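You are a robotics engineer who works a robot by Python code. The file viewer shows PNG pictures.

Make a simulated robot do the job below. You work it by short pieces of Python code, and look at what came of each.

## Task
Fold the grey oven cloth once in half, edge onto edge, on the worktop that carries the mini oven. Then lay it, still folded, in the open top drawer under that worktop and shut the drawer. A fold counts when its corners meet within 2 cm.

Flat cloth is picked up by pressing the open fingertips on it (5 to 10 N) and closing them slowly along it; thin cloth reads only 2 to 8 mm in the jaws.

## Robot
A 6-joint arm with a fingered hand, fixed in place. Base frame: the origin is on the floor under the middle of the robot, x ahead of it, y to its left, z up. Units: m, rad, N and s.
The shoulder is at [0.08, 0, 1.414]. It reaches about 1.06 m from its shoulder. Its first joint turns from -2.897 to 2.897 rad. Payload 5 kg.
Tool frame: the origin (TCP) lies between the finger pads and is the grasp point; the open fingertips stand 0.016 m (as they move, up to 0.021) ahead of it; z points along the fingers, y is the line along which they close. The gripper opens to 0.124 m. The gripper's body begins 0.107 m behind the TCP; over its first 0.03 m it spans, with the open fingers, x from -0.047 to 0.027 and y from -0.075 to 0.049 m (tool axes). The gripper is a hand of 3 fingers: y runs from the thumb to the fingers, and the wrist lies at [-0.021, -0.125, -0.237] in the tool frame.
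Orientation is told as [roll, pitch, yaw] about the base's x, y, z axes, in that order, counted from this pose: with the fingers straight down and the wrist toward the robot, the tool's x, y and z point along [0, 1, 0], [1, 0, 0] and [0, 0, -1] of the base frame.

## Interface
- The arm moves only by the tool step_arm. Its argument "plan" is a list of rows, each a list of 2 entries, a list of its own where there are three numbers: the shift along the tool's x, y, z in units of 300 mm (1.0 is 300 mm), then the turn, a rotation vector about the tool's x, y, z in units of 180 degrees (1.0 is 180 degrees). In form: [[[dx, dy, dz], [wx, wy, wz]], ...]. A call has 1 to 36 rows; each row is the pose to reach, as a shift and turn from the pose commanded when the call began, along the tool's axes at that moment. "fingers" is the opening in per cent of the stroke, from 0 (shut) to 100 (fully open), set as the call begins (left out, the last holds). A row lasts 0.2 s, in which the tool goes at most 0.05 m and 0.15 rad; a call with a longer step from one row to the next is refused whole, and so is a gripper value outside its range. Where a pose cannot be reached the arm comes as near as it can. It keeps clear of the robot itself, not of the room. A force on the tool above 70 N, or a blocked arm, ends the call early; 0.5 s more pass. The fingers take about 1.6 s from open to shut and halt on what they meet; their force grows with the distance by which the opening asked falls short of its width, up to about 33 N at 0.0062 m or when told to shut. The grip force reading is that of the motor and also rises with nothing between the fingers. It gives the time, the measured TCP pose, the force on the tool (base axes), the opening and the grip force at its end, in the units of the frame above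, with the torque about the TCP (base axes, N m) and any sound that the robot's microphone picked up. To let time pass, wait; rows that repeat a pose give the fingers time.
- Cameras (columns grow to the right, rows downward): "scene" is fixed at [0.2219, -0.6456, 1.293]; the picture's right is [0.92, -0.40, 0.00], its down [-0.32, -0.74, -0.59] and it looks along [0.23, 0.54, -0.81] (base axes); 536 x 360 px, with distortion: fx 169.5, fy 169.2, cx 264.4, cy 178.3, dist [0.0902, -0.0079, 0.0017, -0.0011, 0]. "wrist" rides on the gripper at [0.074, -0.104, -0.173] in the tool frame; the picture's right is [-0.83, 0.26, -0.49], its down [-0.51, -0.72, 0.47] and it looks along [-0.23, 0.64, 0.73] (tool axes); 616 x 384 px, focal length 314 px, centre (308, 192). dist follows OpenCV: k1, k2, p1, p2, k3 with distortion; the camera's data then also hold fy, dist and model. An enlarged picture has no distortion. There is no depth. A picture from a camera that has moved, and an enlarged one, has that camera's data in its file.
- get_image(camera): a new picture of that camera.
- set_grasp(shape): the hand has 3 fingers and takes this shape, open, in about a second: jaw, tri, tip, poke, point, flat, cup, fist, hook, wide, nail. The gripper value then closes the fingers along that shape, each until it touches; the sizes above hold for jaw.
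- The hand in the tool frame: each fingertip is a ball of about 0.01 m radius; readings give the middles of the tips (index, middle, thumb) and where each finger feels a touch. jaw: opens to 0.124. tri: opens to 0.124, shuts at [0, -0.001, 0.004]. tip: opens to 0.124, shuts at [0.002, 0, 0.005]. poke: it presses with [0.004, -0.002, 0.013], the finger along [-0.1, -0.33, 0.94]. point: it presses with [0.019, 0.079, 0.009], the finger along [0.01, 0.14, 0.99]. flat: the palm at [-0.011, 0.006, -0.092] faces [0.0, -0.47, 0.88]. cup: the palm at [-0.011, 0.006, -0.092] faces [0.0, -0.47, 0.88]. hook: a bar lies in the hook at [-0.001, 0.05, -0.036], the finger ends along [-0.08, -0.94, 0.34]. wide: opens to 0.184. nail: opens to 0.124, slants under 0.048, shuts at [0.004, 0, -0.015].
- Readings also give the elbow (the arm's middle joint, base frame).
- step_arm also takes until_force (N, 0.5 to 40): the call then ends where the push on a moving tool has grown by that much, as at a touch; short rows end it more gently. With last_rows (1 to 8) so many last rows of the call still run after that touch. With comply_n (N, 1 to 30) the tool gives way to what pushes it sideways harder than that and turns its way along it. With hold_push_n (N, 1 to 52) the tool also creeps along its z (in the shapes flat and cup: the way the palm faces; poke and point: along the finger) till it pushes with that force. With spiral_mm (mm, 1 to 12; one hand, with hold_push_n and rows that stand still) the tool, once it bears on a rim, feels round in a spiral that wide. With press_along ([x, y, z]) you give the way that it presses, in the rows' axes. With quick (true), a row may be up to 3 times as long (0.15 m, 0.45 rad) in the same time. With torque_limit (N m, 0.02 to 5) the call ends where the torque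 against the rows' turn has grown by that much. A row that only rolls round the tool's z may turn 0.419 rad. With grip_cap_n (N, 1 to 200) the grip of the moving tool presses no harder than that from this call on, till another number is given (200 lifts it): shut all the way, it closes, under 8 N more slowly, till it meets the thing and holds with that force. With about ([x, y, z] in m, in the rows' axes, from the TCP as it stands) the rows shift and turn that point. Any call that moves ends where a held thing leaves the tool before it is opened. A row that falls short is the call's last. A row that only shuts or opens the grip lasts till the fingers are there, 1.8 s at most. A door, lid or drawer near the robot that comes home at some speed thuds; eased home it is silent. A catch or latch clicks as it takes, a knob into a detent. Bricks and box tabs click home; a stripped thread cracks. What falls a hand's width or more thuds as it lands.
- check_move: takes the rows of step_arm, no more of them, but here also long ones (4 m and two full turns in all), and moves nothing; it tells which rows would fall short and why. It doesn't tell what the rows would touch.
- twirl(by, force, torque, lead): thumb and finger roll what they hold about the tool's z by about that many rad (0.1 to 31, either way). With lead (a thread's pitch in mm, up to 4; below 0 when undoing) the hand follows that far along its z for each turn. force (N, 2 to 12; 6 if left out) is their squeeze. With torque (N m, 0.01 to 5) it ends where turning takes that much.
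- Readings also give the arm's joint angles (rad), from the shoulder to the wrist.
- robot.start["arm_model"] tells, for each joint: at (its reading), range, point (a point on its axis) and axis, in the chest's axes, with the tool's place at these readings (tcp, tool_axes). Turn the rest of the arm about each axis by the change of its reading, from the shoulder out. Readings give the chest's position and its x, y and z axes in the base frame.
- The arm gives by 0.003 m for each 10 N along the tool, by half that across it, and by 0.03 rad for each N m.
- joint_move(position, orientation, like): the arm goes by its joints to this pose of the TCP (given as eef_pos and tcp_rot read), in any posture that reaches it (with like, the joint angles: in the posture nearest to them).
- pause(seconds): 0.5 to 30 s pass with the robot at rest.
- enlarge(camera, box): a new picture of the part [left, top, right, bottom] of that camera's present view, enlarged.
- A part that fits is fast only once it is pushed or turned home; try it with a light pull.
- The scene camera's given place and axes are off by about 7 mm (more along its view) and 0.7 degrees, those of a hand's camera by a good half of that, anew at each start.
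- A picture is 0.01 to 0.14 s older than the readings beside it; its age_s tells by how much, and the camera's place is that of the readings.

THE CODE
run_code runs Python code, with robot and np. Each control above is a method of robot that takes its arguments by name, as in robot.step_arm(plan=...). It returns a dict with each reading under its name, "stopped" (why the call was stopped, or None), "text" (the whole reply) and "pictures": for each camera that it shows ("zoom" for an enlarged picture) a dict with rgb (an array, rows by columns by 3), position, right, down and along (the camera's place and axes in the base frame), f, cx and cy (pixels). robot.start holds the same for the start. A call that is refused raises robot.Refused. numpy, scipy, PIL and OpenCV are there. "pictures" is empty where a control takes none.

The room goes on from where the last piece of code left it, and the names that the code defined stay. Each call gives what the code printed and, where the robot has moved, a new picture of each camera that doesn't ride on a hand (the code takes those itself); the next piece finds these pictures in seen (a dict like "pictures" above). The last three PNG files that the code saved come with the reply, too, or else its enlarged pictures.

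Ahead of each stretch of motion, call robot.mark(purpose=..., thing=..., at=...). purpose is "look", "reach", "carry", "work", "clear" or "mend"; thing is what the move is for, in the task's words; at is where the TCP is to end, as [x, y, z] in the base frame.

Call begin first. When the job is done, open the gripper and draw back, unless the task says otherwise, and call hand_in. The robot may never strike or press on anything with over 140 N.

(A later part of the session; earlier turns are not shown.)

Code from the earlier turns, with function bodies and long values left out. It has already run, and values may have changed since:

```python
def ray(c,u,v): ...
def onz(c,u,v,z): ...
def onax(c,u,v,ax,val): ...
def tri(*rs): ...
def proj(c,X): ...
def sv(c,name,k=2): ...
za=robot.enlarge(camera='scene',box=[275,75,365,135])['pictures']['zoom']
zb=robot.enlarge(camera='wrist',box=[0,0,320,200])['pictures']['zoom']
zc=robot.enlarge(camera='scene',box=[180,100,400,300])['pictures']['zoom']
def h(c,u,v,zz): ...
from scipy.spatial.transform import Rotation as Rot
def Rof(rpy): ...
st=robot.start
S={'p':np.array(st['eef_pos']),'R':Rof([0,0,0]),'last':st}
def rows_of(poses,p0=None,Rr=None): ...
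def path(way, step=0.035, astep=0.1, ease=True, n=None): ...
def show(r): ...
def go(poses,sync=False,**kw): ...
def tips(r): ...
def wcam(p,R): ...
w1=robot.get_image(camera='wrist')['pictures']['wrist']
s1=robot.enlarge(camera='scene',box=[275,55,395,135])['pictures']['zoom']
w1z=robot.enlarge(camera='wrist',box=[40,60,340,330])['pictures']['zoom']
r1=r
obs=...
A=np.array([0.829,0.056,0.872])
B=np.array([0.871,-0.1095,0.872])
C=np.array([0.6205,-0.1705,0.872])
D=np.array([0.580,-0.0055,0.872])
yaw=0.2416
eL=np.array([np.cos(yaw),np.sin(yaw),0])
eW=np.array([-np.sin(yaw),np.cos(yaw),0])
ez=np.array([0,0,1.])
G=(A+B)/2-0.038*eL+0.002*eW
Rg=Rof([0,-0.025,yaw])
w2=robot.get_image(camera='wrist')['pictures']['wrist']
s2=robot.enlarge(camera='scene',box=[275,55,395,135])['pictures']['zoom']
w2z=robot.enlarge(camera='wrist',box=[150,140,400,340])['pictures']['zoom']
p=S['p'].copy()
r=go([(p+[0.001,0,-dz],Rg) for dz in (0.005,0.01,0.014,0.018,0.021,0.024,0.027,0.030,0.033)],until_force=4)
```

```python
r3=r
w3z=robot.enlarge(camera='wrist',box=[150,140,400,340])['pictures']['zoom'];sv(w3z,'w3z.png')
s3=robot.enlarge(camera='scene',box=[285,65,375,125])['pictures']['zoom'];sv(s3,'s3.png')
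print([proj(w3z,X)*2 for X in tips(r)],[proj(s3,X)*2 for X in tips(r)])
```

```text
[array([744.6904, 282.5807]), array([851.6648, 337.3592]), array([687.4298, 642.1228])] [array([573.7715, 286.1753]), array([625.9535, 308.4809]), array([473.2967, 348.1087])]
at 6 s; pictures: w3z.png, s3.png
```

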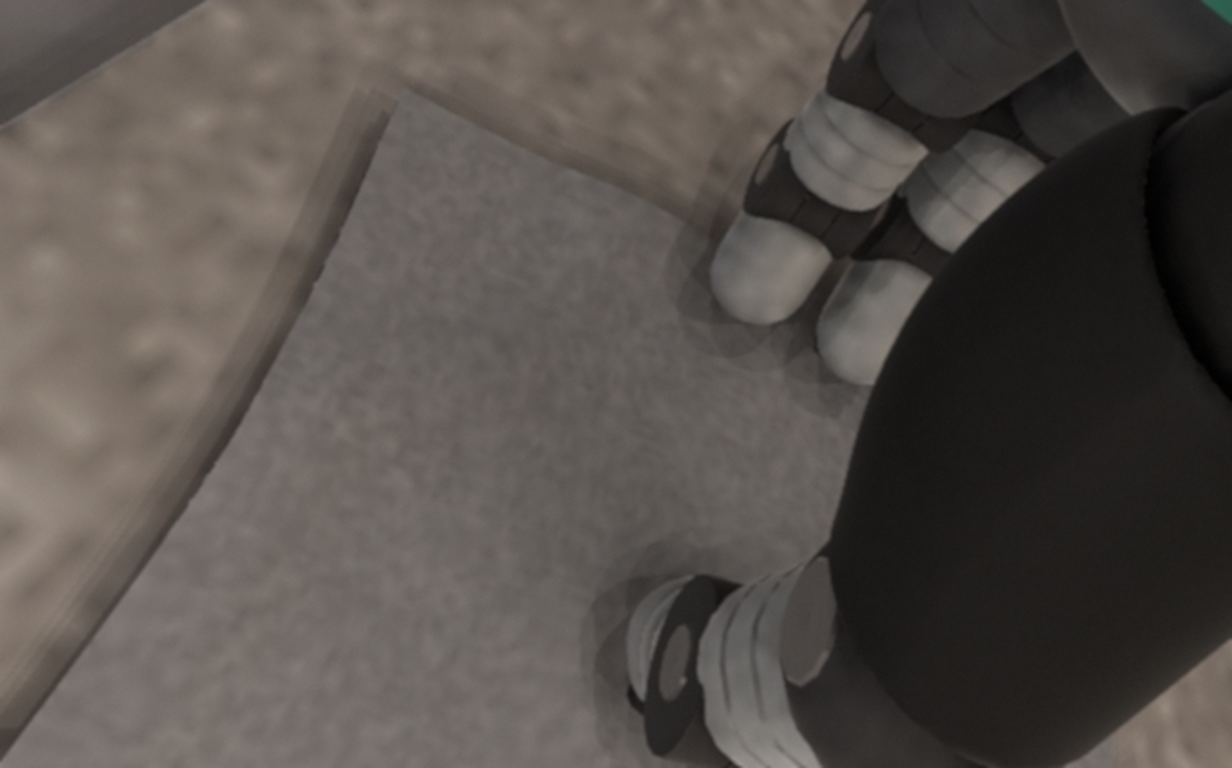

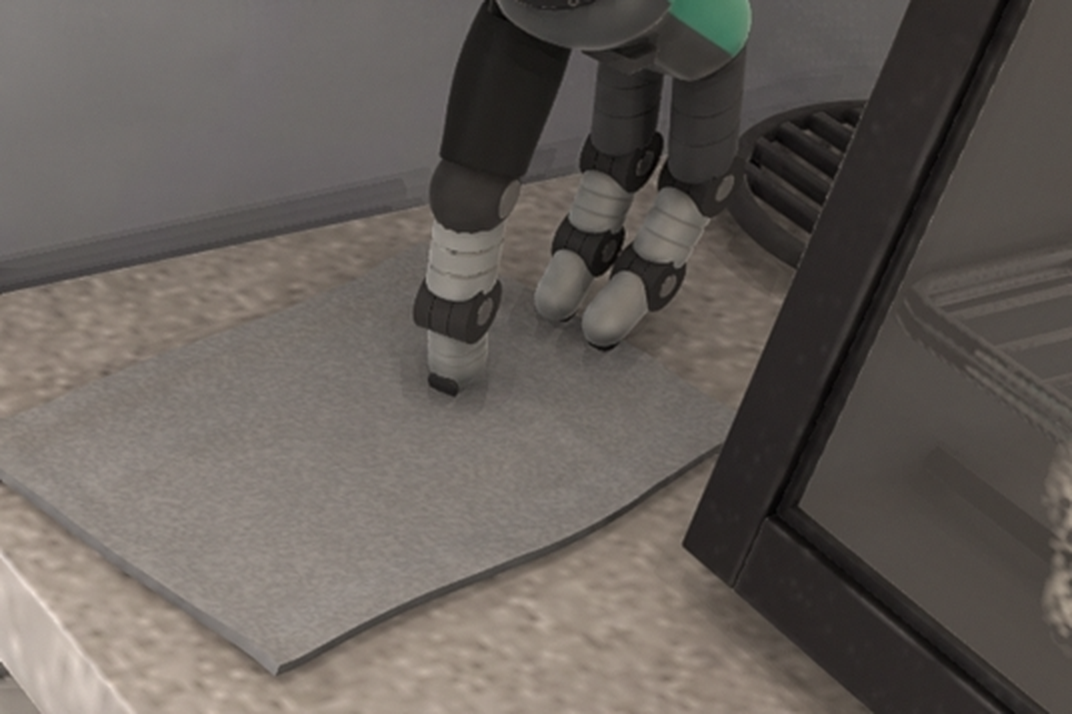

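```python
robot.mark(purpose='work',thing='grey oven cloth',at=[0.8126,-0.0331,0.877])
still=[[0,0,0],[0,0,0]]
def sync(r):
    S['last']=r;S['p']=np.array(r['eef_pos']);S['R']=Rof(r['tcp_rot']);show(r)
r=robot.step_arm(plan=[still]*3,hold_push_n=7);sync(r)
r=robot.step_arm(plan=[still]*8,hold_push_n=7,fingers=0,grip_cap_n=7.5);sync(r)
print(r['text'])
w4z=robot.enlarge(camera='wrist',box=[150,140,400,340])['pictures']['zoom'];sv(w4z,'w4z.png')
s4=robot.enlarge(camera='scene',box=[275,55,395,135])['pictures']['zoom'];sv(s4,'s4.png')
```

```text
{'stopped': None, 'clock': 7.4, 'eef_pos': [0.8125, -0.0331, 0.8784], 'tcp_rot': [0.003, -0.017, 0.238], 'wrist_force': [-0.2, -0.8, 6.1], 'mean force': [-0.23, -0.64, 5.24], 'moment': [-0.08, 0.17, 0.05], 'grip_width': 0.0483, 'finger_force': 0.1, 'shape': 'jaw', 'fingertips': [[0.0094, 0.0339, 0.0051], [-0.0155, 0.0343, 0.0053], [-0.0004, -0.0359, 0.0038]], 'joint angles': [0.138, 0.548, 0.0, 1.22, 0.251, -1.15, -0.405], 'elbow': [0.3264, -0.0325, 1.0796], "joints allow a turn about the tool's z of": [1.92, -0.873]}
{'stopped': None, 'clock': 9.5, 'eef_pos': [0.814, -0.0339, 0.8777], 'tcp_rot': [0.002, -0.022, 0.238], 'wrist_force': [-0.6, 0.0, 8.2], 'mean force': [-0.8, -0.18, 7.48], 'moment': [-0.02, 0.11, -0.01], 'grip_width': 0.0, 'finger_force': 7.8, 'shape': 'jaw', 'fingertips': [[0.0082, 0.0054, 0.0061], [-0.015, 0.0051, 0.0049], [-0.0005, -0.0171, 0.0046]], 'joint angles': [0.138, 0.546, 0.0, 1.222, 0.253, -1.147, -0.405], 'elbow': [0.3274, -0.0314, 1.0811], "joints allow a turn about the tool's z of": [1.92, -0.873]}
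clock: 9.5
eef_pos: [0.814, -0.0339, 0.8777]
tcp_rot: [0.002, -0.022, 0.238]
wrist_force: [-0.6, 0.0, 8.2]
mean force: [-0.8, -0.18, 7.48]
moment: [-0.02, 0.11, -0.01]
grip_width: 0.0
finger_force: 7.8
shape: jaw
fingertips: [[0.0082, 0.0054, 0.0061], [-0.015, 0.0051, 0.0049], [-0.0005, -0.0171, 0.0046]]
joint angles: [0.138, 0.546, 0.0, 1.222, 0.253, -1.147, -0.405]
elbow: [0.3274, -0.0314, 1.0811]
joints allow a turn about the tool's z of: [1.92, -0.873]
chest position: [-0.0008, -0.0008, 1.4135]
chest axes: [[1.0, -0.0002, 0.0002], [0.0002, 1.0, 0.0], [-0.0002, 0.0, 1.0]]
at 10 s; pictures: scene, w4z.png, s4.png
```

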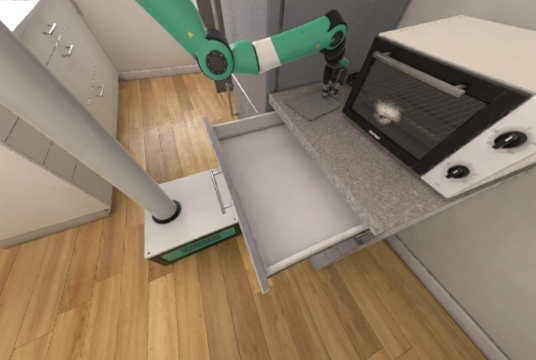

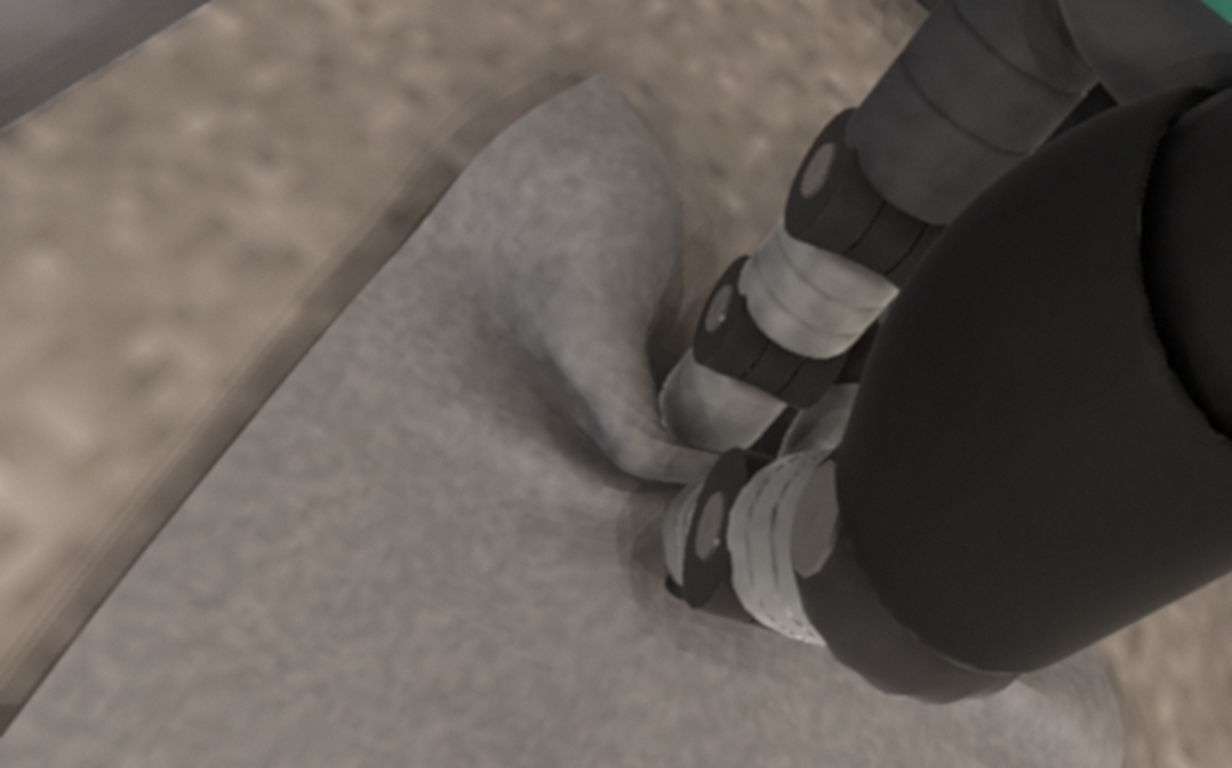

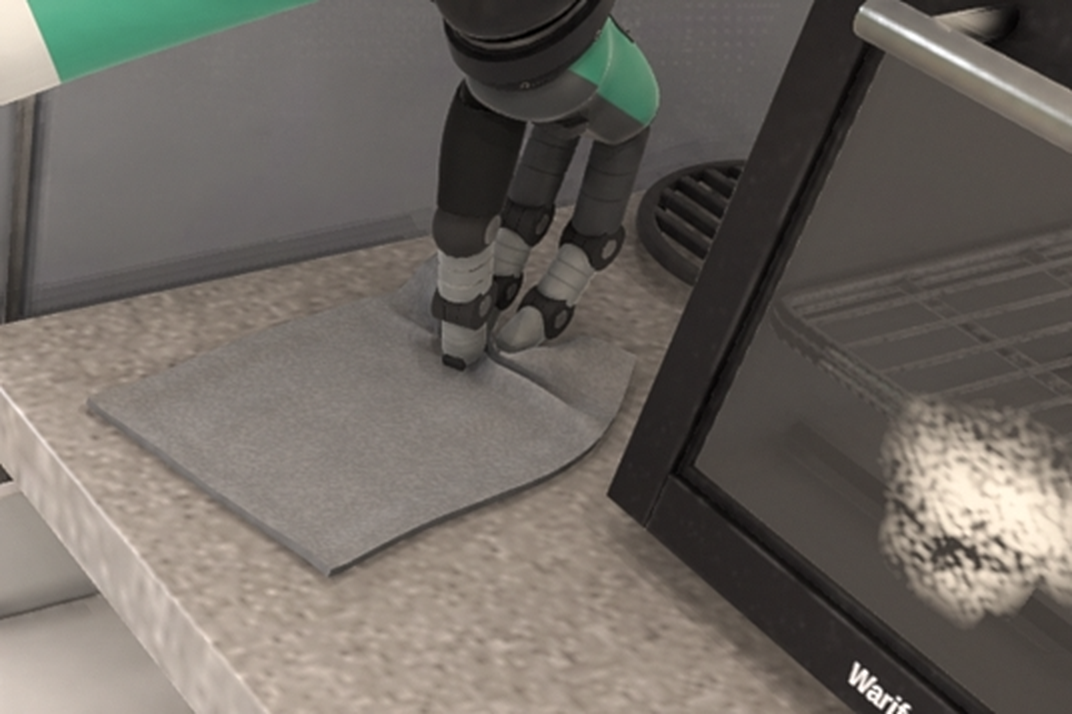

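```python
r4=r
a=robot.enlarge(camera='wrist',box=[250,200,360,290])['pictures']['zoom'];sv(a,'a.png')
b=robot.enlarge(camera='scene',box=[310,80,355,110])['pictures']['zoom'];sv(b,'b.png')
w4=robot.get_image(camera='wrist')['pictures']['wrist'];sv(w4,'w4.png')
```

```text
at 10 s; pictures: a.png, b.png, w4.png
```

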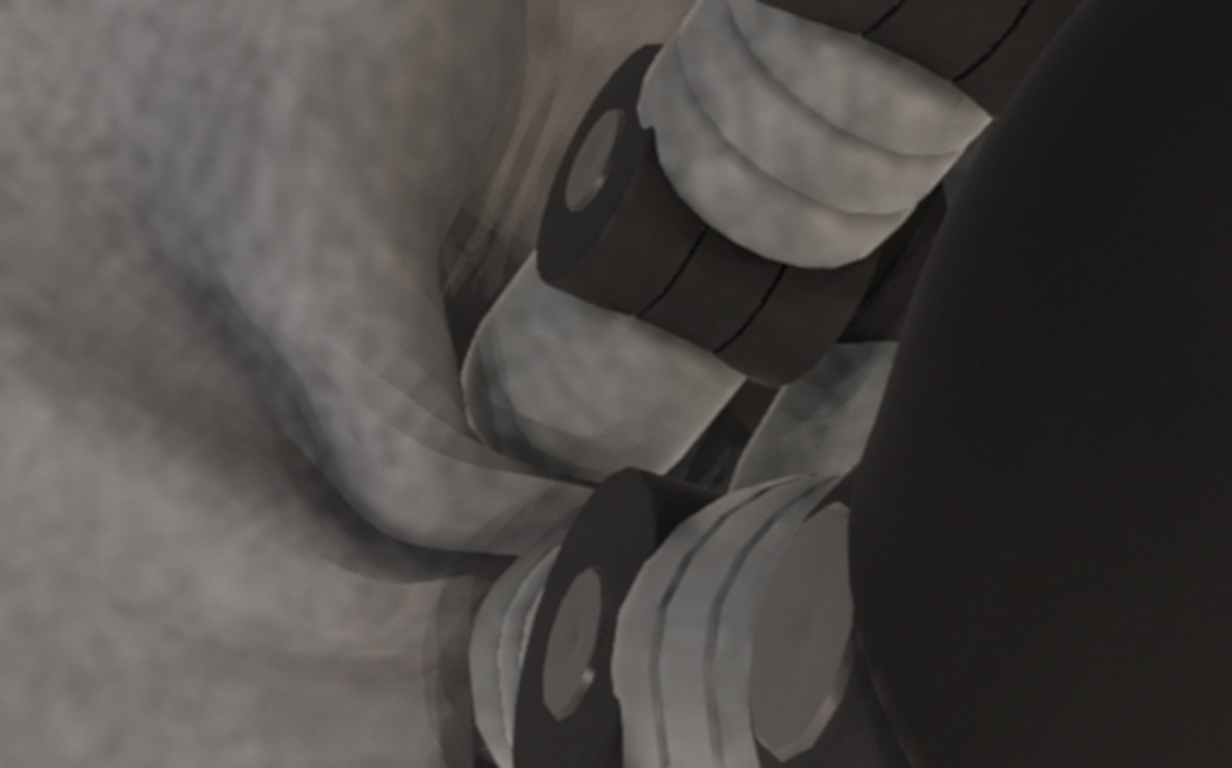

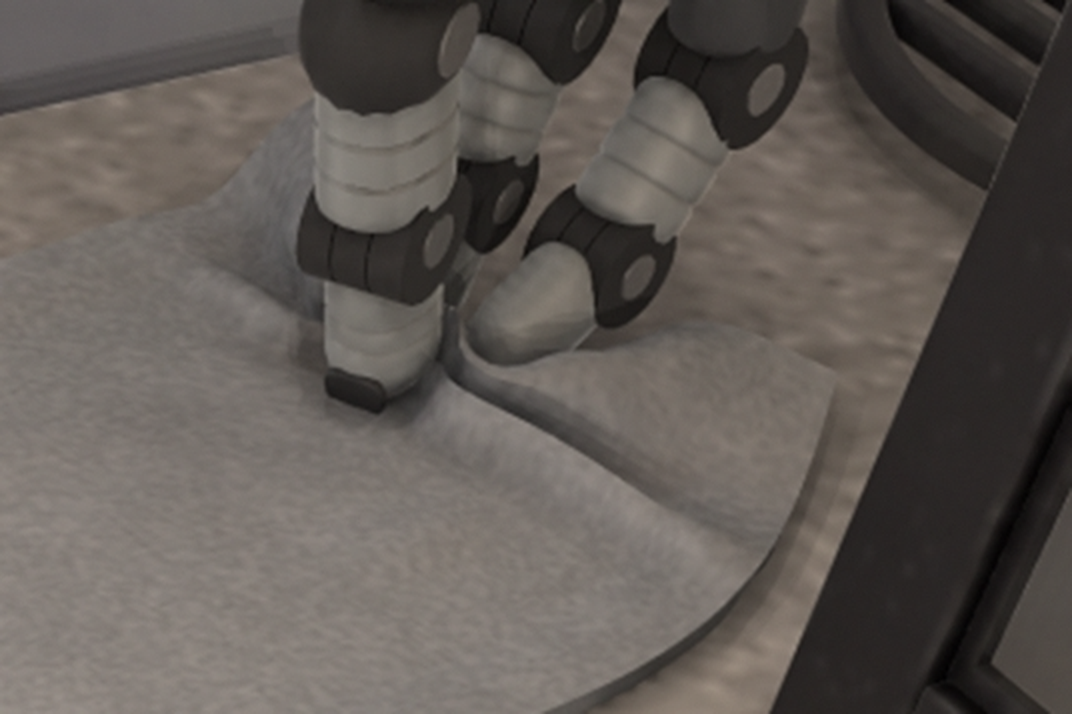

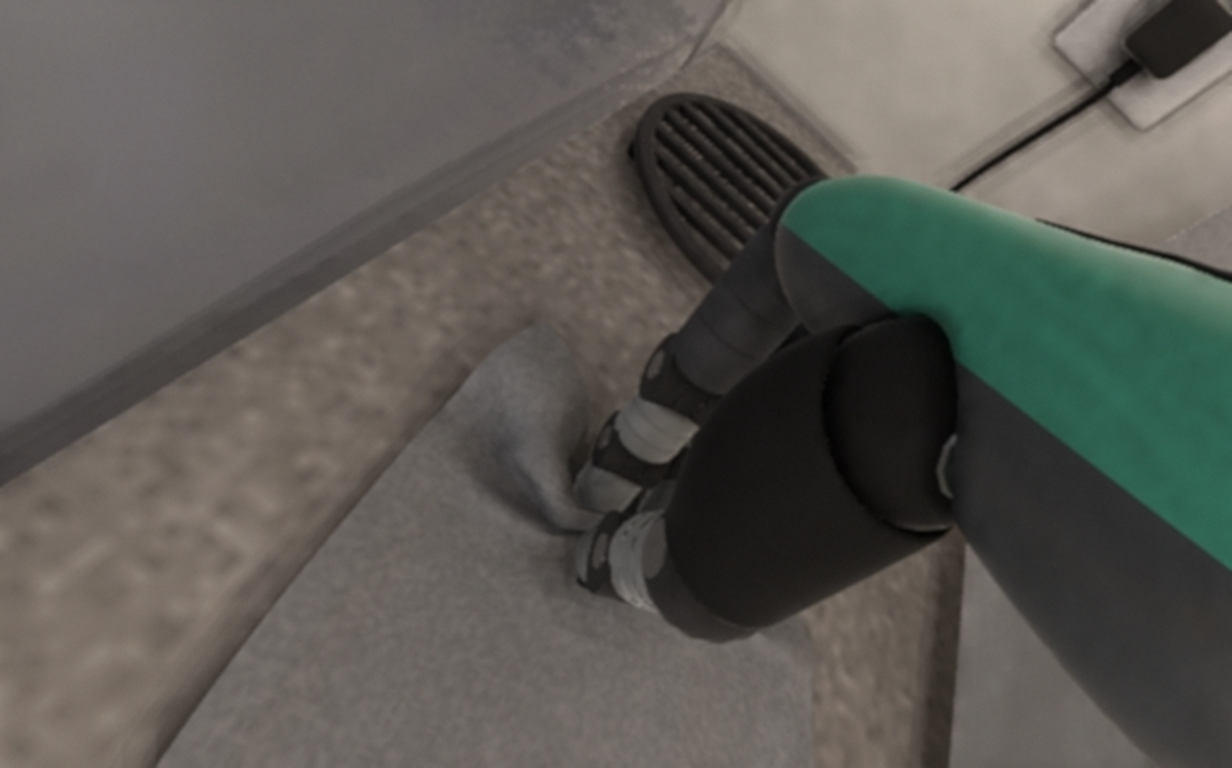

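```python
from scipy.optimize import least_squares
def isw(c): return abs(c['position'][1]+0.6456)>1e-3
def fix(c,x=None):
    x=CAL if x is None else x
    q=x[6:12] if isw(c) else x[0:6]
    M=np.array([c['right'],c['down'],c['along']]).T
    M2=M@Rot.from_rotvec(q[3:]).as_matrix()
    d=dict(c);d['position']=np.array(c['position'])+M@q[:3];d['right'],d['down'],d['along']=M2.T
    return d
PTS={'A':[(zb,351,19),(w1z,542,83),(w2z,369,163),(w3z,404,91),(za,533,132),(s1,410,267)],
 'B':[(zb,812,240),(w1z,859,248)],
 'C':[(zb,610,750),(w1z,733,752),(za,391,553),(s1,302,586),(s3,277,665)],
 'D':[(w1z,208,585),(za,69,322),(s1,58,412)],
 'foot':[(zb,780,68),(w1z,830,96)],
 'oven':[(zb,882,446),(za,795,432),(s1,608,494),(s3,683,545)],
 'ov2':[(zb,945,486),(za,845,476),(s3,735,588)]}
KN=[(w3z,tips(r3)[0],762,274,5),(w3z,tips(r3)[1],868,333,5),(s3,tips(r3)[0],557,297,4),(s3,tips(r3)[1],607,320,4),(s3,tips(r3)[2],458,362,5),
    (s1,tips(r1)[1],459,210,5),(s1,tips(r1)[0],411,188,6),(s1,tips(r1)[2],298,230,6),(za,tips(st)[0],780,220,7),(za,tips(st)[1],848,273,7),(za,tips(st)[2],280,362,8)]
names=list(PTS)
def res(x):
    o=[x[0:3]/np.array([.005,.005,.009]),x[3:6]/0.009,x[6:9]/0.004,x[9:12]/0.006]
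    for i,n in enumerate(names):
        X=x[12+3*i:15+3*i]
        for c,u,v in PTS[n]: o.append((proj(fix(c,x),X)*2-[u,v])/(4 if isw(c) else 2.5))
        if n in 'ABCD': o.append([(X[2]-0.8655)/0.002])
    for c,X,u,v,sg in KN: o.append((proj(fix(c,x),X)*2-[u,v])/sg)
    return np.concatenate(o)
x0=np.r_[np.zeros(12),A,B,C,D,[0.966,-0.046,0.868],[0.77,-0.18,0.88],[0.77,-0.2,0.88]]
sol=least_squares(res,x0);CAL=sol.x[:12]
print(CAL,np.sqrt(np.mean(sol.fun**2)));print(dict(zip(names,sol.x[12:].reshape(-1,3))));print(sol.fun.round(1))
def H(c,u,v,zz=0.866): return onz(fix(c),u/2,v/2,zz)
print('C,D now',H(s4,331,569),H(s4,88,402),'B now',H(s4,636,360,0.87),'A now',H(w4z,598,74,0.87))
print('front edge',H(w1,0,490,0.862),H(w1,470,765,0.862),H(za,0,300,0.862),H(za,345,714,0.862),H(zc,870,470,0.862))
```

```text
[ 0.0056 -0.0009 -0.0141 -0.0068  0.0012 -0.0103 -0.0023  0.0006  0.0049
 -0.004  -0.0018 -0.0022] 0.5069561033842749
{'A': array([0.8284, 0.0561, 0.8651]), 'B': array([ 0.8719, -0.1092,  0.8655]), 'C': array([ 0.6221, -0.1704,  0.8658]), 'D': array([ 0.5808, -0.0047,  0.8674]), 'foot': array([ 0.9673, -0.0454,  0.8609]), 'oven': array([ 0.7748, -0.1826,  0.8814]), 'ov2': array([ 0.7758, -0.2094,  0.8807])}
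[ 1.1 -0.2 -1.6 -0.8  0.1 -1.1 -0.6  0.1  1.2 -0.7 -0.3 -0.4 -0.7  0.7
  0.3  0.2  0.7 -0.2  0.1 -0.2 -0.1 -0.3 -0.6  0.2 -0.2  0.1 -0.1 -0.1
  0.1 -0.   0.8 -0.3 -0.4 -0.1 -0.1 -0.3 -0.4  0.  -0.1  0.4  0.2 -0.5
 -0.2  0.4  0.4  0.1  0.2  0.9  0.  -0.  -0.1  0.1 -0.1  0.1  0.2 -0.2
 -0.3  0.3  0.  -0.1 -0.   0.   0.5 -0.3 -0.5  0.3 -0.6  0.5 -0.  -0.1
 -0.1  0.   0.1  0.  -0.4 -0.8  0.3  0.4  1.8  0.3 -1.1  0.8  0.6 -0.4
  0.6 -0.7 -0.2 -0.3]
C,D now [ 0.6411 -0.165   0.866 ] [0.6    0.0003 0.866 ] B now [ 0.8782 -0.0777  0.87  ] A now [0.8599 0.0336 0.87  ]
front edge [0.5676 0.0464 0.862 ] [ 0.57   -0.1774  0.862 ] [0.5669 0.028  0.862 ] [ 0.5682 -0.2331  0.862 ] [ 0.5666 -0.6317  0.862 ]
at 10 s; pictures: none, as the robot has not moved
```

```python
M0=np.array([0.6205,-0.0825,0.0])
def P(s,t,zz): return M0+s*eL+t*eW+ez*zz
def st_(p): return np.array([(p-M0)@eL,(p-M0)@eW,p[2]])
print(st_(S['p']))
robot.mark(purpose='work',thing='grey oven cloth',at=P(0.05,0.002,0.90).tolist())
r=go(path([(P(0.196,0.001,0.905),Rof([0,-0.04,yaw])),(P(0.178,0.001,0.94),Rof([0,-0.12,yaw])),(P(0.145,0.001,0.962),Rof([0,-0.25,yaw]))],step=0.016))
def look(tag,sb=[275,55,395,135],wb=None):
    a=robot.get_image(camera='wrist')['pictures']['wrist'] if wb is None else robot.enlarge(camera='wrist',box=wb)['pictures']['zoom']
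    sv(a,'w%s.png'%tag)
    b=robot.enlarge(camera='scene',box=sb)['pictures']['zoom'];sv(b,'s%s.png'%tag)
    return a,b
w5,s5=look('5',[280,60,370,120])
```

```text
[0.1995 0.0009 0.8777]
{'stopped': None, 'clock': 11.8, 'eef_pos': [0.7587, -0.0447, 0.9587], 'tcp_rot': [-0.006, -0.25, 0.243], 'wrist_force': [-0.2, 0.4, -0.4], 'moment': [-0.01, 0.03, -0.05], 'grip_width': 0.0, 'finger_force': 8.2, 'shape': 'jaw', 'fingertips': [[0.0086, 0.0059, 0.006], [-0.0168, 0.0048, 0.005], [-0.0018, -0.0144, 0.0036]], 'joint angles': [0.209, 0.328, 0.0, 1.695, 0.37, -1.203, -0.436], 'elbow': [0.2489, -0.0357, 1.0338], "joints allow a turn about the tool's z of": [2.269, -2.443]}
at 12 s; pictures: scene, w5.png, s5.png
```

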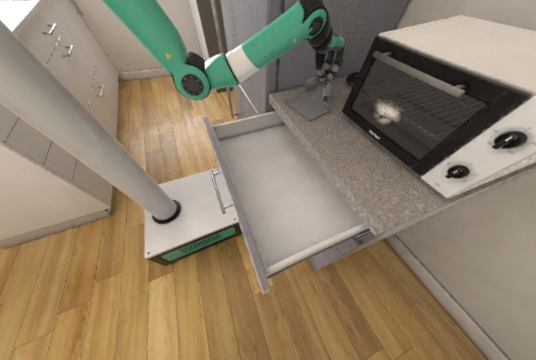

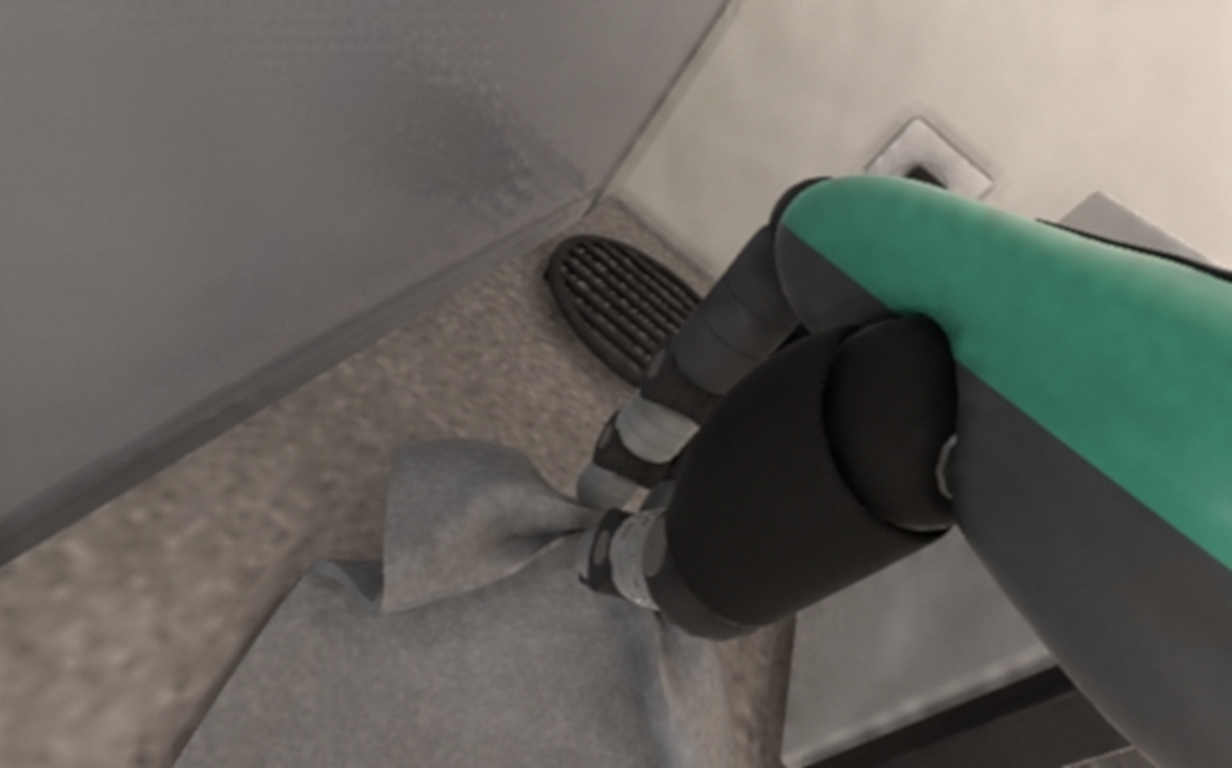

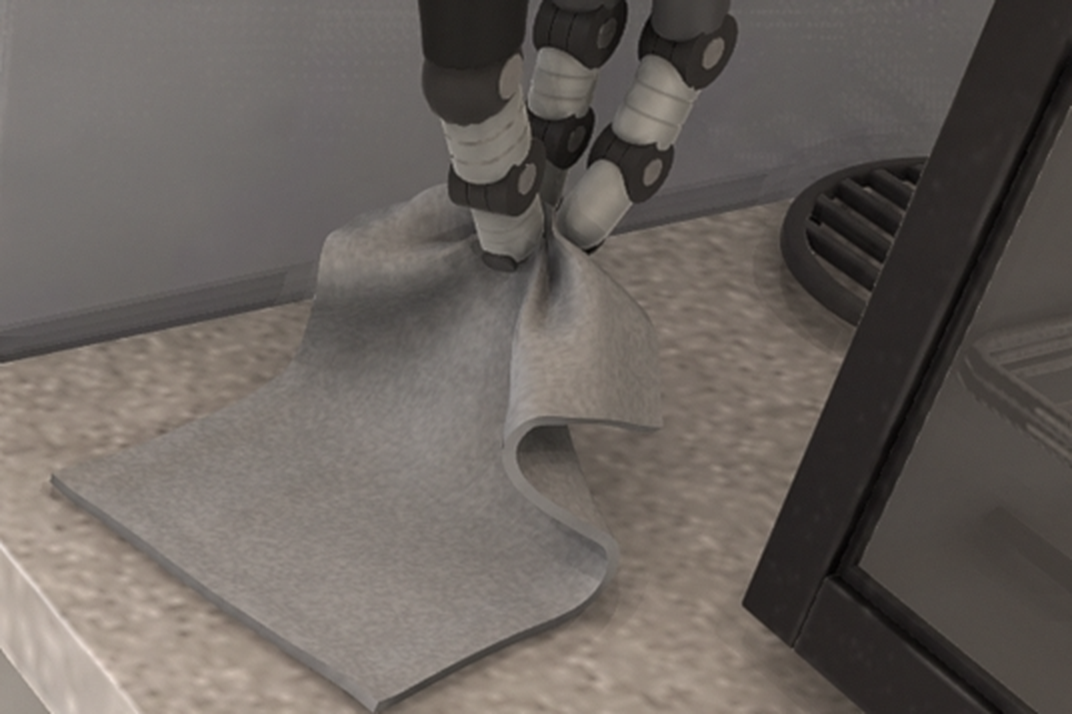

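```python
print('near corners',H(s5,376,706),H(s5,51,478))
def plane(c,p1,p2):
    c=fix(c);o,d1=ray(c,p1[0]/2,p1[1]/2);_,d2=ray(c,p2[0]/2,p2[1]/2);n=np.cross(d1,d2);return o,n/np.linalg.norm(n)
def line_at_x(pl1,pl2,x):
    Mx=np.array([pl1[1][1:],pl2[1][1:]]);b=np.array([pl1[1]@pl1[0]-pl1[1][0]*x,pl2[1]@pl2[0]-pl2[1][0]*x]);return np.r_[x,np.linalg.solve(Mx,b)]
print('floor/left wall',line_at_x(plane(zc,(282,143),(523,82)),plane(w1,(0,632),(80,562)),0.55))
print('worktop underside',onax(fix(za),0,400/2,0,0.567),onax(fix(zc),845/2,487/2,0,0.567))
sd=robot.enlarge(camera='scene',box=[195,100,300,170])['pictures']['zoom'];sv(sd,'sd.png')
se=robot.enlarge(camera='scene',box=[240,200,400,305])['pictures']['zoom'];sv(se,'se.png')
sf=robot.enlarge(camera='scene',box=[180,155,285,225])['pictures']['zoom'];sv(sf,'sf.png')
```

```text
near corners [ 0.641  -0.1666  0.866 ] [0.6012 0.0018 0.866 ]
floor/left wall [0.55   0.0478 0.7078]
worktop underside [0.567  0.0229 0.8222] [ 0.567  -0.6326  0.8256]
at 12 s; pictures: sd.png, se.png, sf.png
```

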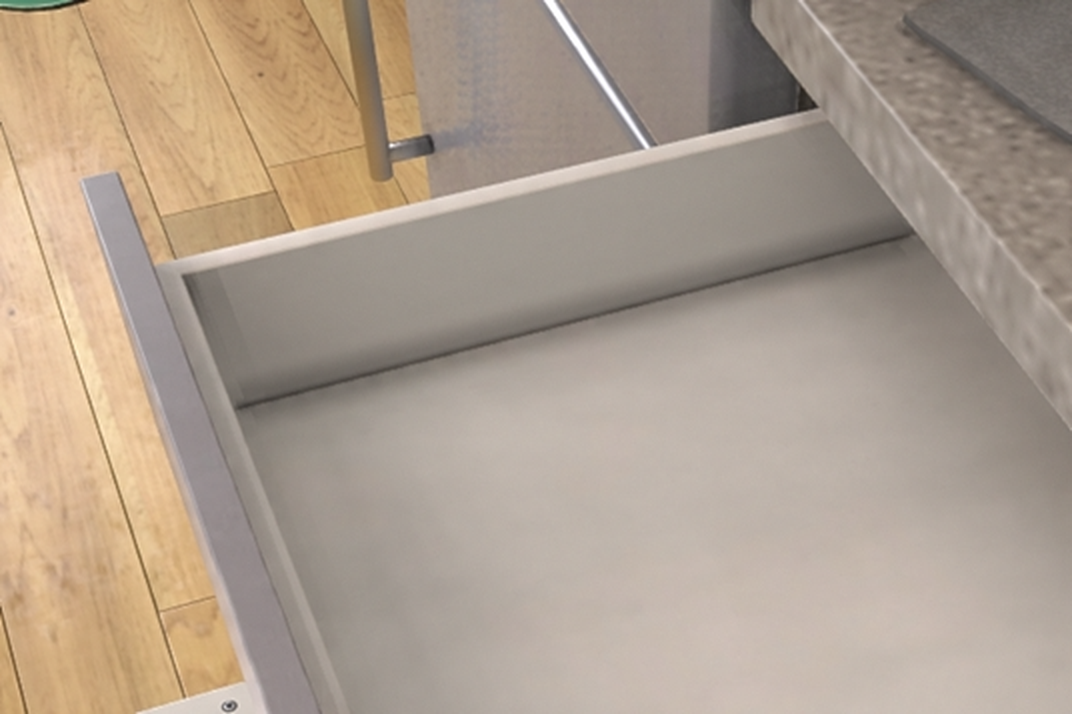

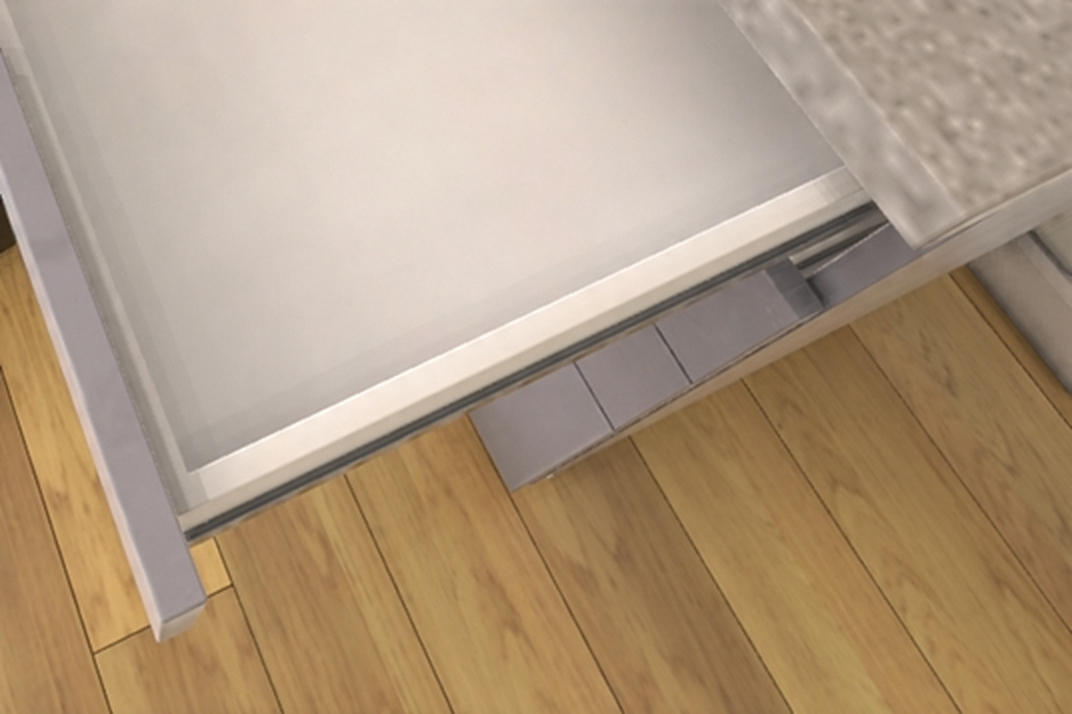

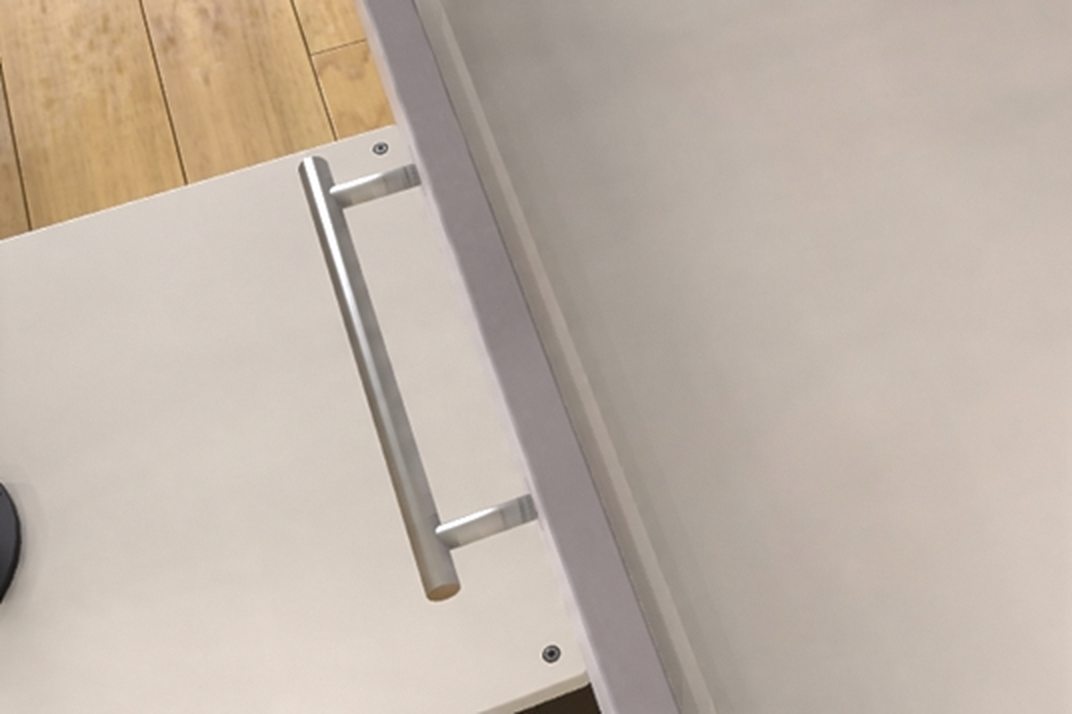

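```python
print('front top',H(sd,81,180,0.818),H(sd,118,173,0.818),H(se,160,622,0.818),H(se,205,601,0.818))
print('left wall top',onax(fix(sd),183/2,275/2,1,0.048),onax(fix(sd),820/2,120/2,1,0.048),'floor',onax(fix(sd),238/2,407/2,1,0.048),onax(fix(sd),905/2,237/2,1,0.048))
print('right wall inner top',H(se,190,472,0.79),H(se,845,167,0.79))
for zz in (0.74,0.76,0.78): print('handle',H(sf,312,165,zz),H(sf,443,590,zz),H(sf,418,176,zz),H(sf,535,506,zz))
am=st['arm_model']
def fk(q):
    T=np.eye(4);pts=[]
    for i in range(7):
        pt=np.array(am['point'][i]);ax=np.array(am['axis'][i]);pts.append((T@np.r_[pt,1])[:3])
        if np.linalg.norm(ax)<0.5: continue
        Rr=Rot.from_rotvec(ax/np.linalg.norm(ax)*(q[i]-am['at'][i])).as_matrix();Ti=np.eye(4);Ti[:3,:3]=Rr;Ti[:3,3]=pt-Rr@pt;T=T@Ti
    off=np.array([-0.0005,-0.0009,1.4135])
    return (T@np.r_[am['tcp'],1])[:3]+off,T[:3,:3]@np.array(am['tool_axes']).T,np.array(pts)+off
idx=[0,1,3,4,5,6];lo=np.array(am['range'])[idx,0];hi=np.array(am['range'])[idx,1]
def ik(p,R,q0=None):
    q0=np.array(S['last']['joint angles'] if q0 is None else q0,float)
    def f(x):
        q=q0.copy();q[idx]=x;a,b,_=fk(q);return np.r_[a-p,0.3*Rot.from_matrix(b.T@R).as_rotvec()]
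    s_=least_squares(f,np.clip(q0[idx],lo+1e-3,hi-1e-3),bounds=(lo,hi));q=q0.copy();q[idx]=s_.x;return q,np.linalg.norm(s_.fun)
print(fk(r['joint angles'])[0],r['eef_pos'])
q=None
for s_,zz,pit in ((0.11,0.95,-0.55),(0.085,0.93,-0.8),(0.07,0.90,-0.9),(0.07,0.90,-1.0),(0.07,0.90,-1.1)):
    q,e=ik(P(s_,0,zz),Rof([0,pit,yaw]),q);pts=fk(q)[2];print(pit,q,round(e,4),'elbow',pts[3],'wrist',pts[5])
```

```text
front top [0.234 0.095 0.818] [0.2507 0.0939 0.818 ] [ 0.234  -0.6315  0.818 ] [ 0.2509 -0.6319  0.818 ]
left wall top [0.2636 0.048  0.7904] [0.5861 0.048  0.7899] floor [0.2718 0.048  0.7084] [0.6433 0.048  0.7041]
right wall inner top [ 0.2644 -0.589   0.79  ] [ 0.5883 -0.5899  0.79  ]
handle [ 0.1937 -0.1629  0.74  ] [ 0.1942 -0.3668  0.74  ] [ 0.2324 -0.1851  0.74  ] [ 0.2332 -0.3479  0.74  ]
handle [ 0.1948 -0.1803  0.76  ] [ 0.1953 -0.377   0.76  ] [ 0.2321 -0.2018  0.76  ] [ 0.2329 -0.3587  0.76  ]
handle [ 0.1958 -0.1977  0.78  ] [ 0.1963 -0.3872  0.78  ] [ 0.2318 -0.2184  0.78  ] [ 0.2326 -0.3696  0.78  ]
[ 0.7572 -0.0457  0.9593] [0.7587, -0.0447, 0.9587]
-0.55 [ 0.297   0.1163  0.      1.7827  0.6684 -0.8788 -0.6821] 0.0 elbow [ 0.1632 -0.0264  1.0061] wrist [ 0.5086 -0.1321  1.0873]
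-0.8 [ 0.3626 -0.0112  0.      1.7097  1.1867 -0.6534 -1.1857] 0.0 elbow [ 0.1122 -0.0132  0.9982] wrist [ 0.4583 -0.1445  1.0059]
-0.9 [ 0.3937 -0.0457  0.      1.5949  1.5578 -0.6351 -1.573 ] 0.0 elbow [ 0.0986 -0.0087  0.9973] wrist [ 0.4376 -0.1496  0.9498]
-1.0 [ 0.3993 -0.0421  0.      1.5183  1.8173 -0.6621 -1.8238] 0.0 elbow [ 0.0999 -0.0094  0.9974] wrist [ 0.4341 -0.1505  0.9233]
-1.1 [ 0.4008 -0.0281  0.      1.4287  2.048  -0.7263 -2.0463] 0.0 elbow [ 0.1053 -0.0117  0.9977] wrist [ 0.4331 -0.1507  0.8964]
at 12 s; pictures: none, as the robot has not moved
```

```python
r=go(path([(P(0.115,0.001,0.957),Rof([0,-0.55,yaw])),(P(0.085,0.001,0.93),Rof([0,-0.88,yaw]))],step=0.014,astep=0.08))
w6,s6=look('6',[275,65,365,125])
print(st_(np.array(r['eef_pos'])),[st_(x) for x in tips(r)])
```

```text
{'stopped': None, 'clock': 14.7, 'eef_pos': [0.701, -0.0615, 0.9269], 'tcp_rot': [-0.006, -0.882, 0.25], 'wrist_force': [-0.2, -0.1, -0.6], 'moment': [0.01, 0.0, -0.02], 'grip_width': 0.0, 'finger_force': 7.6, 'shape': 'jaw', 'fingertips': [[0.008, 0.0075, 0.0057], [-0.0162, 0.0058, 0.0055], [-0.0015, -0.0143, 0.0047]], 'joint angles': [0.375, -0.028, 0.0, 1.663, 1.407, -0.628, -1.405], 'elbow': [0.1046, -0.0123, 0.9975], "joints allow a turn about the tool's z of": [0.349, -2.443]}
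[0.0832 0.0011 0.9269] [array([0.0923, 0.0092, 0.929 ]), array([ 0.0912, -0.015 ,  0.9279]), array([ 0.0777, -0.0004,  0.9129])]
at 15 s; pictures: scene, w6.png, s6.png
```

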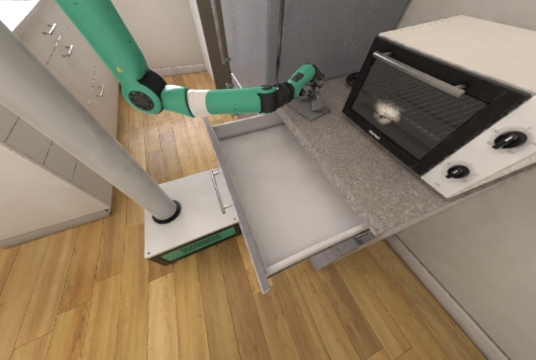

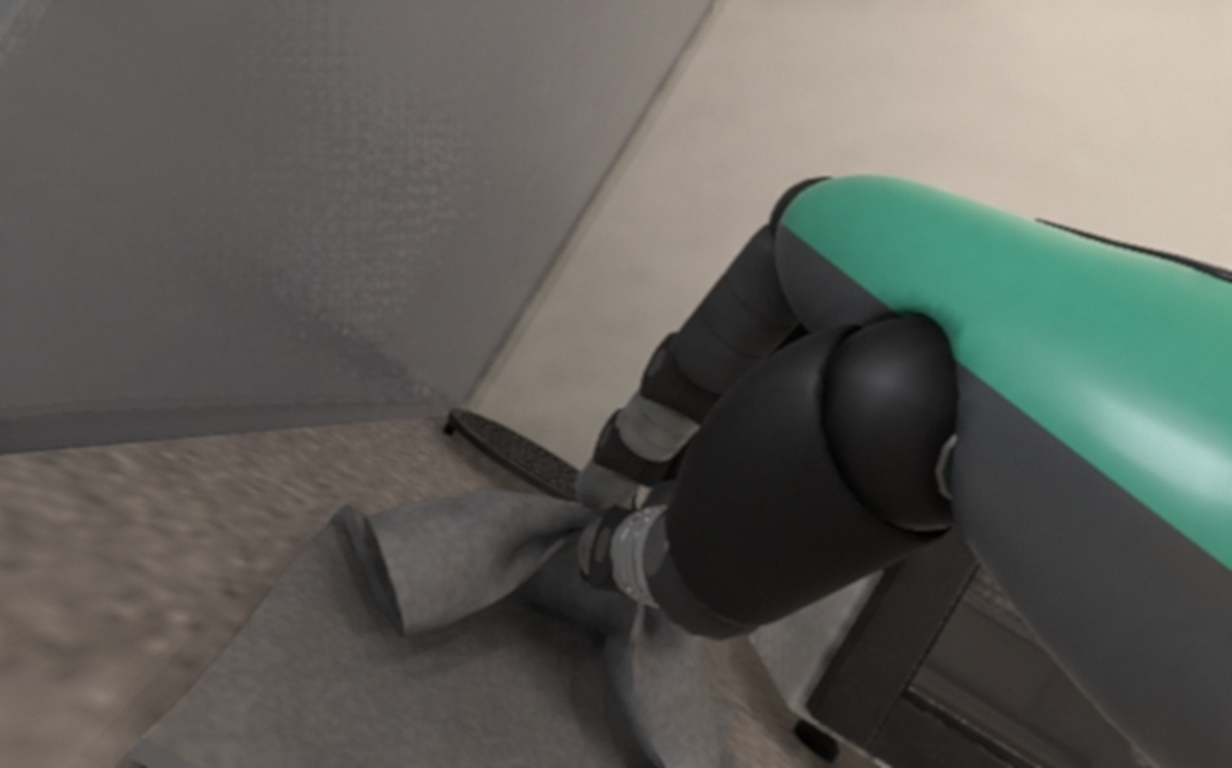

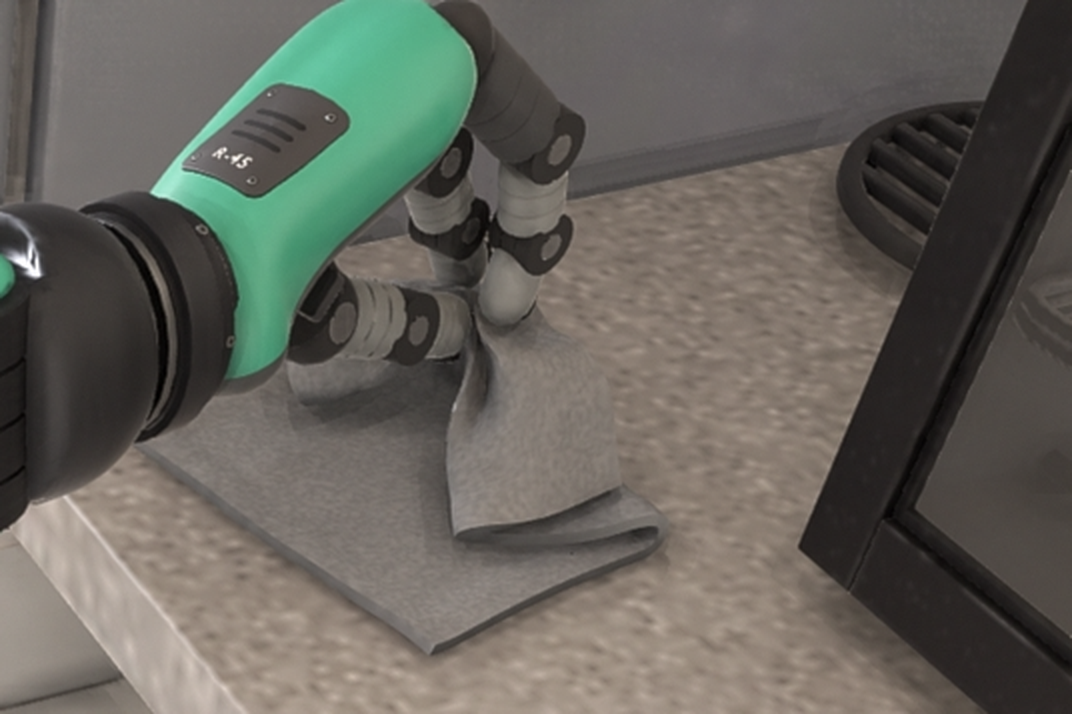

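```python
a=robot.enlarge(camera='scene',box=[300,92,340,122])['pictures']['zoom'];sv(a,'a.png')
b=robot.enlarge(camera='wrist',box=[130,220,330,345])['pictures']['zoom'];sv(b,'b.png')
def onT(c,u,v,t):
    o,d=ray(fix(c),u/2,v/2);k=(t-(o-M0)@eW)/(d@eW);return st_(o+k*d)
print('C',st_(H(s6,432,648)),'fold',onT(s6,668,530,-0.083),'bend2',onT(s6,454,535,-0.08),'corner',onT(s6,622,488,-0.075))
q=None
for s_,zz,pit in ((0.12,1.0,-0.6),(0.18,1.09,-0.3),(0.18,1.09,0),(0.1,1.02,-0.3),(0.04,0.95,-0.3),(0.1,0.885,0)):
    q,e=ik(P(s_,0,zz),Rof([0,pit,yaw]),q);pts=fk(q)[2];print(pit,q,round(e,4),'elbow',pts[3],'wrist',pts[5])
```

```text
C [-0.0004 -0.086   0.866 ] fold [ 0.1265 -0.083   0.861 ] bend2 [ 0.0038 -0.08    0.9043] corner [ 0.1008 -0.075   0.8831]
-0.6 [ 0.2931  0.1477  0.      1.8505  0.655  -0.9151 -0.6247] 0.0 elbow [ 0.1755 -0.0298  1.009 ] wrist [ 0.5119 -0.1313  1.1256]
-0.3 [ 0.1926  0.5189  0.      1.7528  0.3545 -1.3848 -0.3331] 0.0 elbow [ 0.3153 -0.0468  1.0729] wrist [ 0.6165 -0.1055  1.2801]
0 [ 0.1477  0.7018  0.      1.5638  0.2313 -1.6544 -0.2968] 0.0 elbow [ 0.3745 -0.0447  1.1223] wrist [ 0.6792 -0.09    1.3275]
-0.3 [ 0.2634  0.2838  0.      1.9133  0.4152 -1.3366 -0.4146] 0.0 elbow [ 0.2285 -0.041   1.0264] wrist [ 0.5388 -0.1246  1.2101]
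-0.3 [ 0.3319  0.0971  0.      1.9557  0.4853 -1.232  -0.5346] 0.0 elbow [ 0.1549 -0.0268  1.0045] wrist [ 0.4805 -0.139   1.14  ]
0 [ 0.2047  0.3341  0.      1.5836  0.2708 -1.3295 -0.4311] 0.0 elbow [ 0.2494 -0.0361  1.0346] wrist [ 0.6015 -0.1092  1.1225]
at 15 s; pictures: a.png, b.png
```

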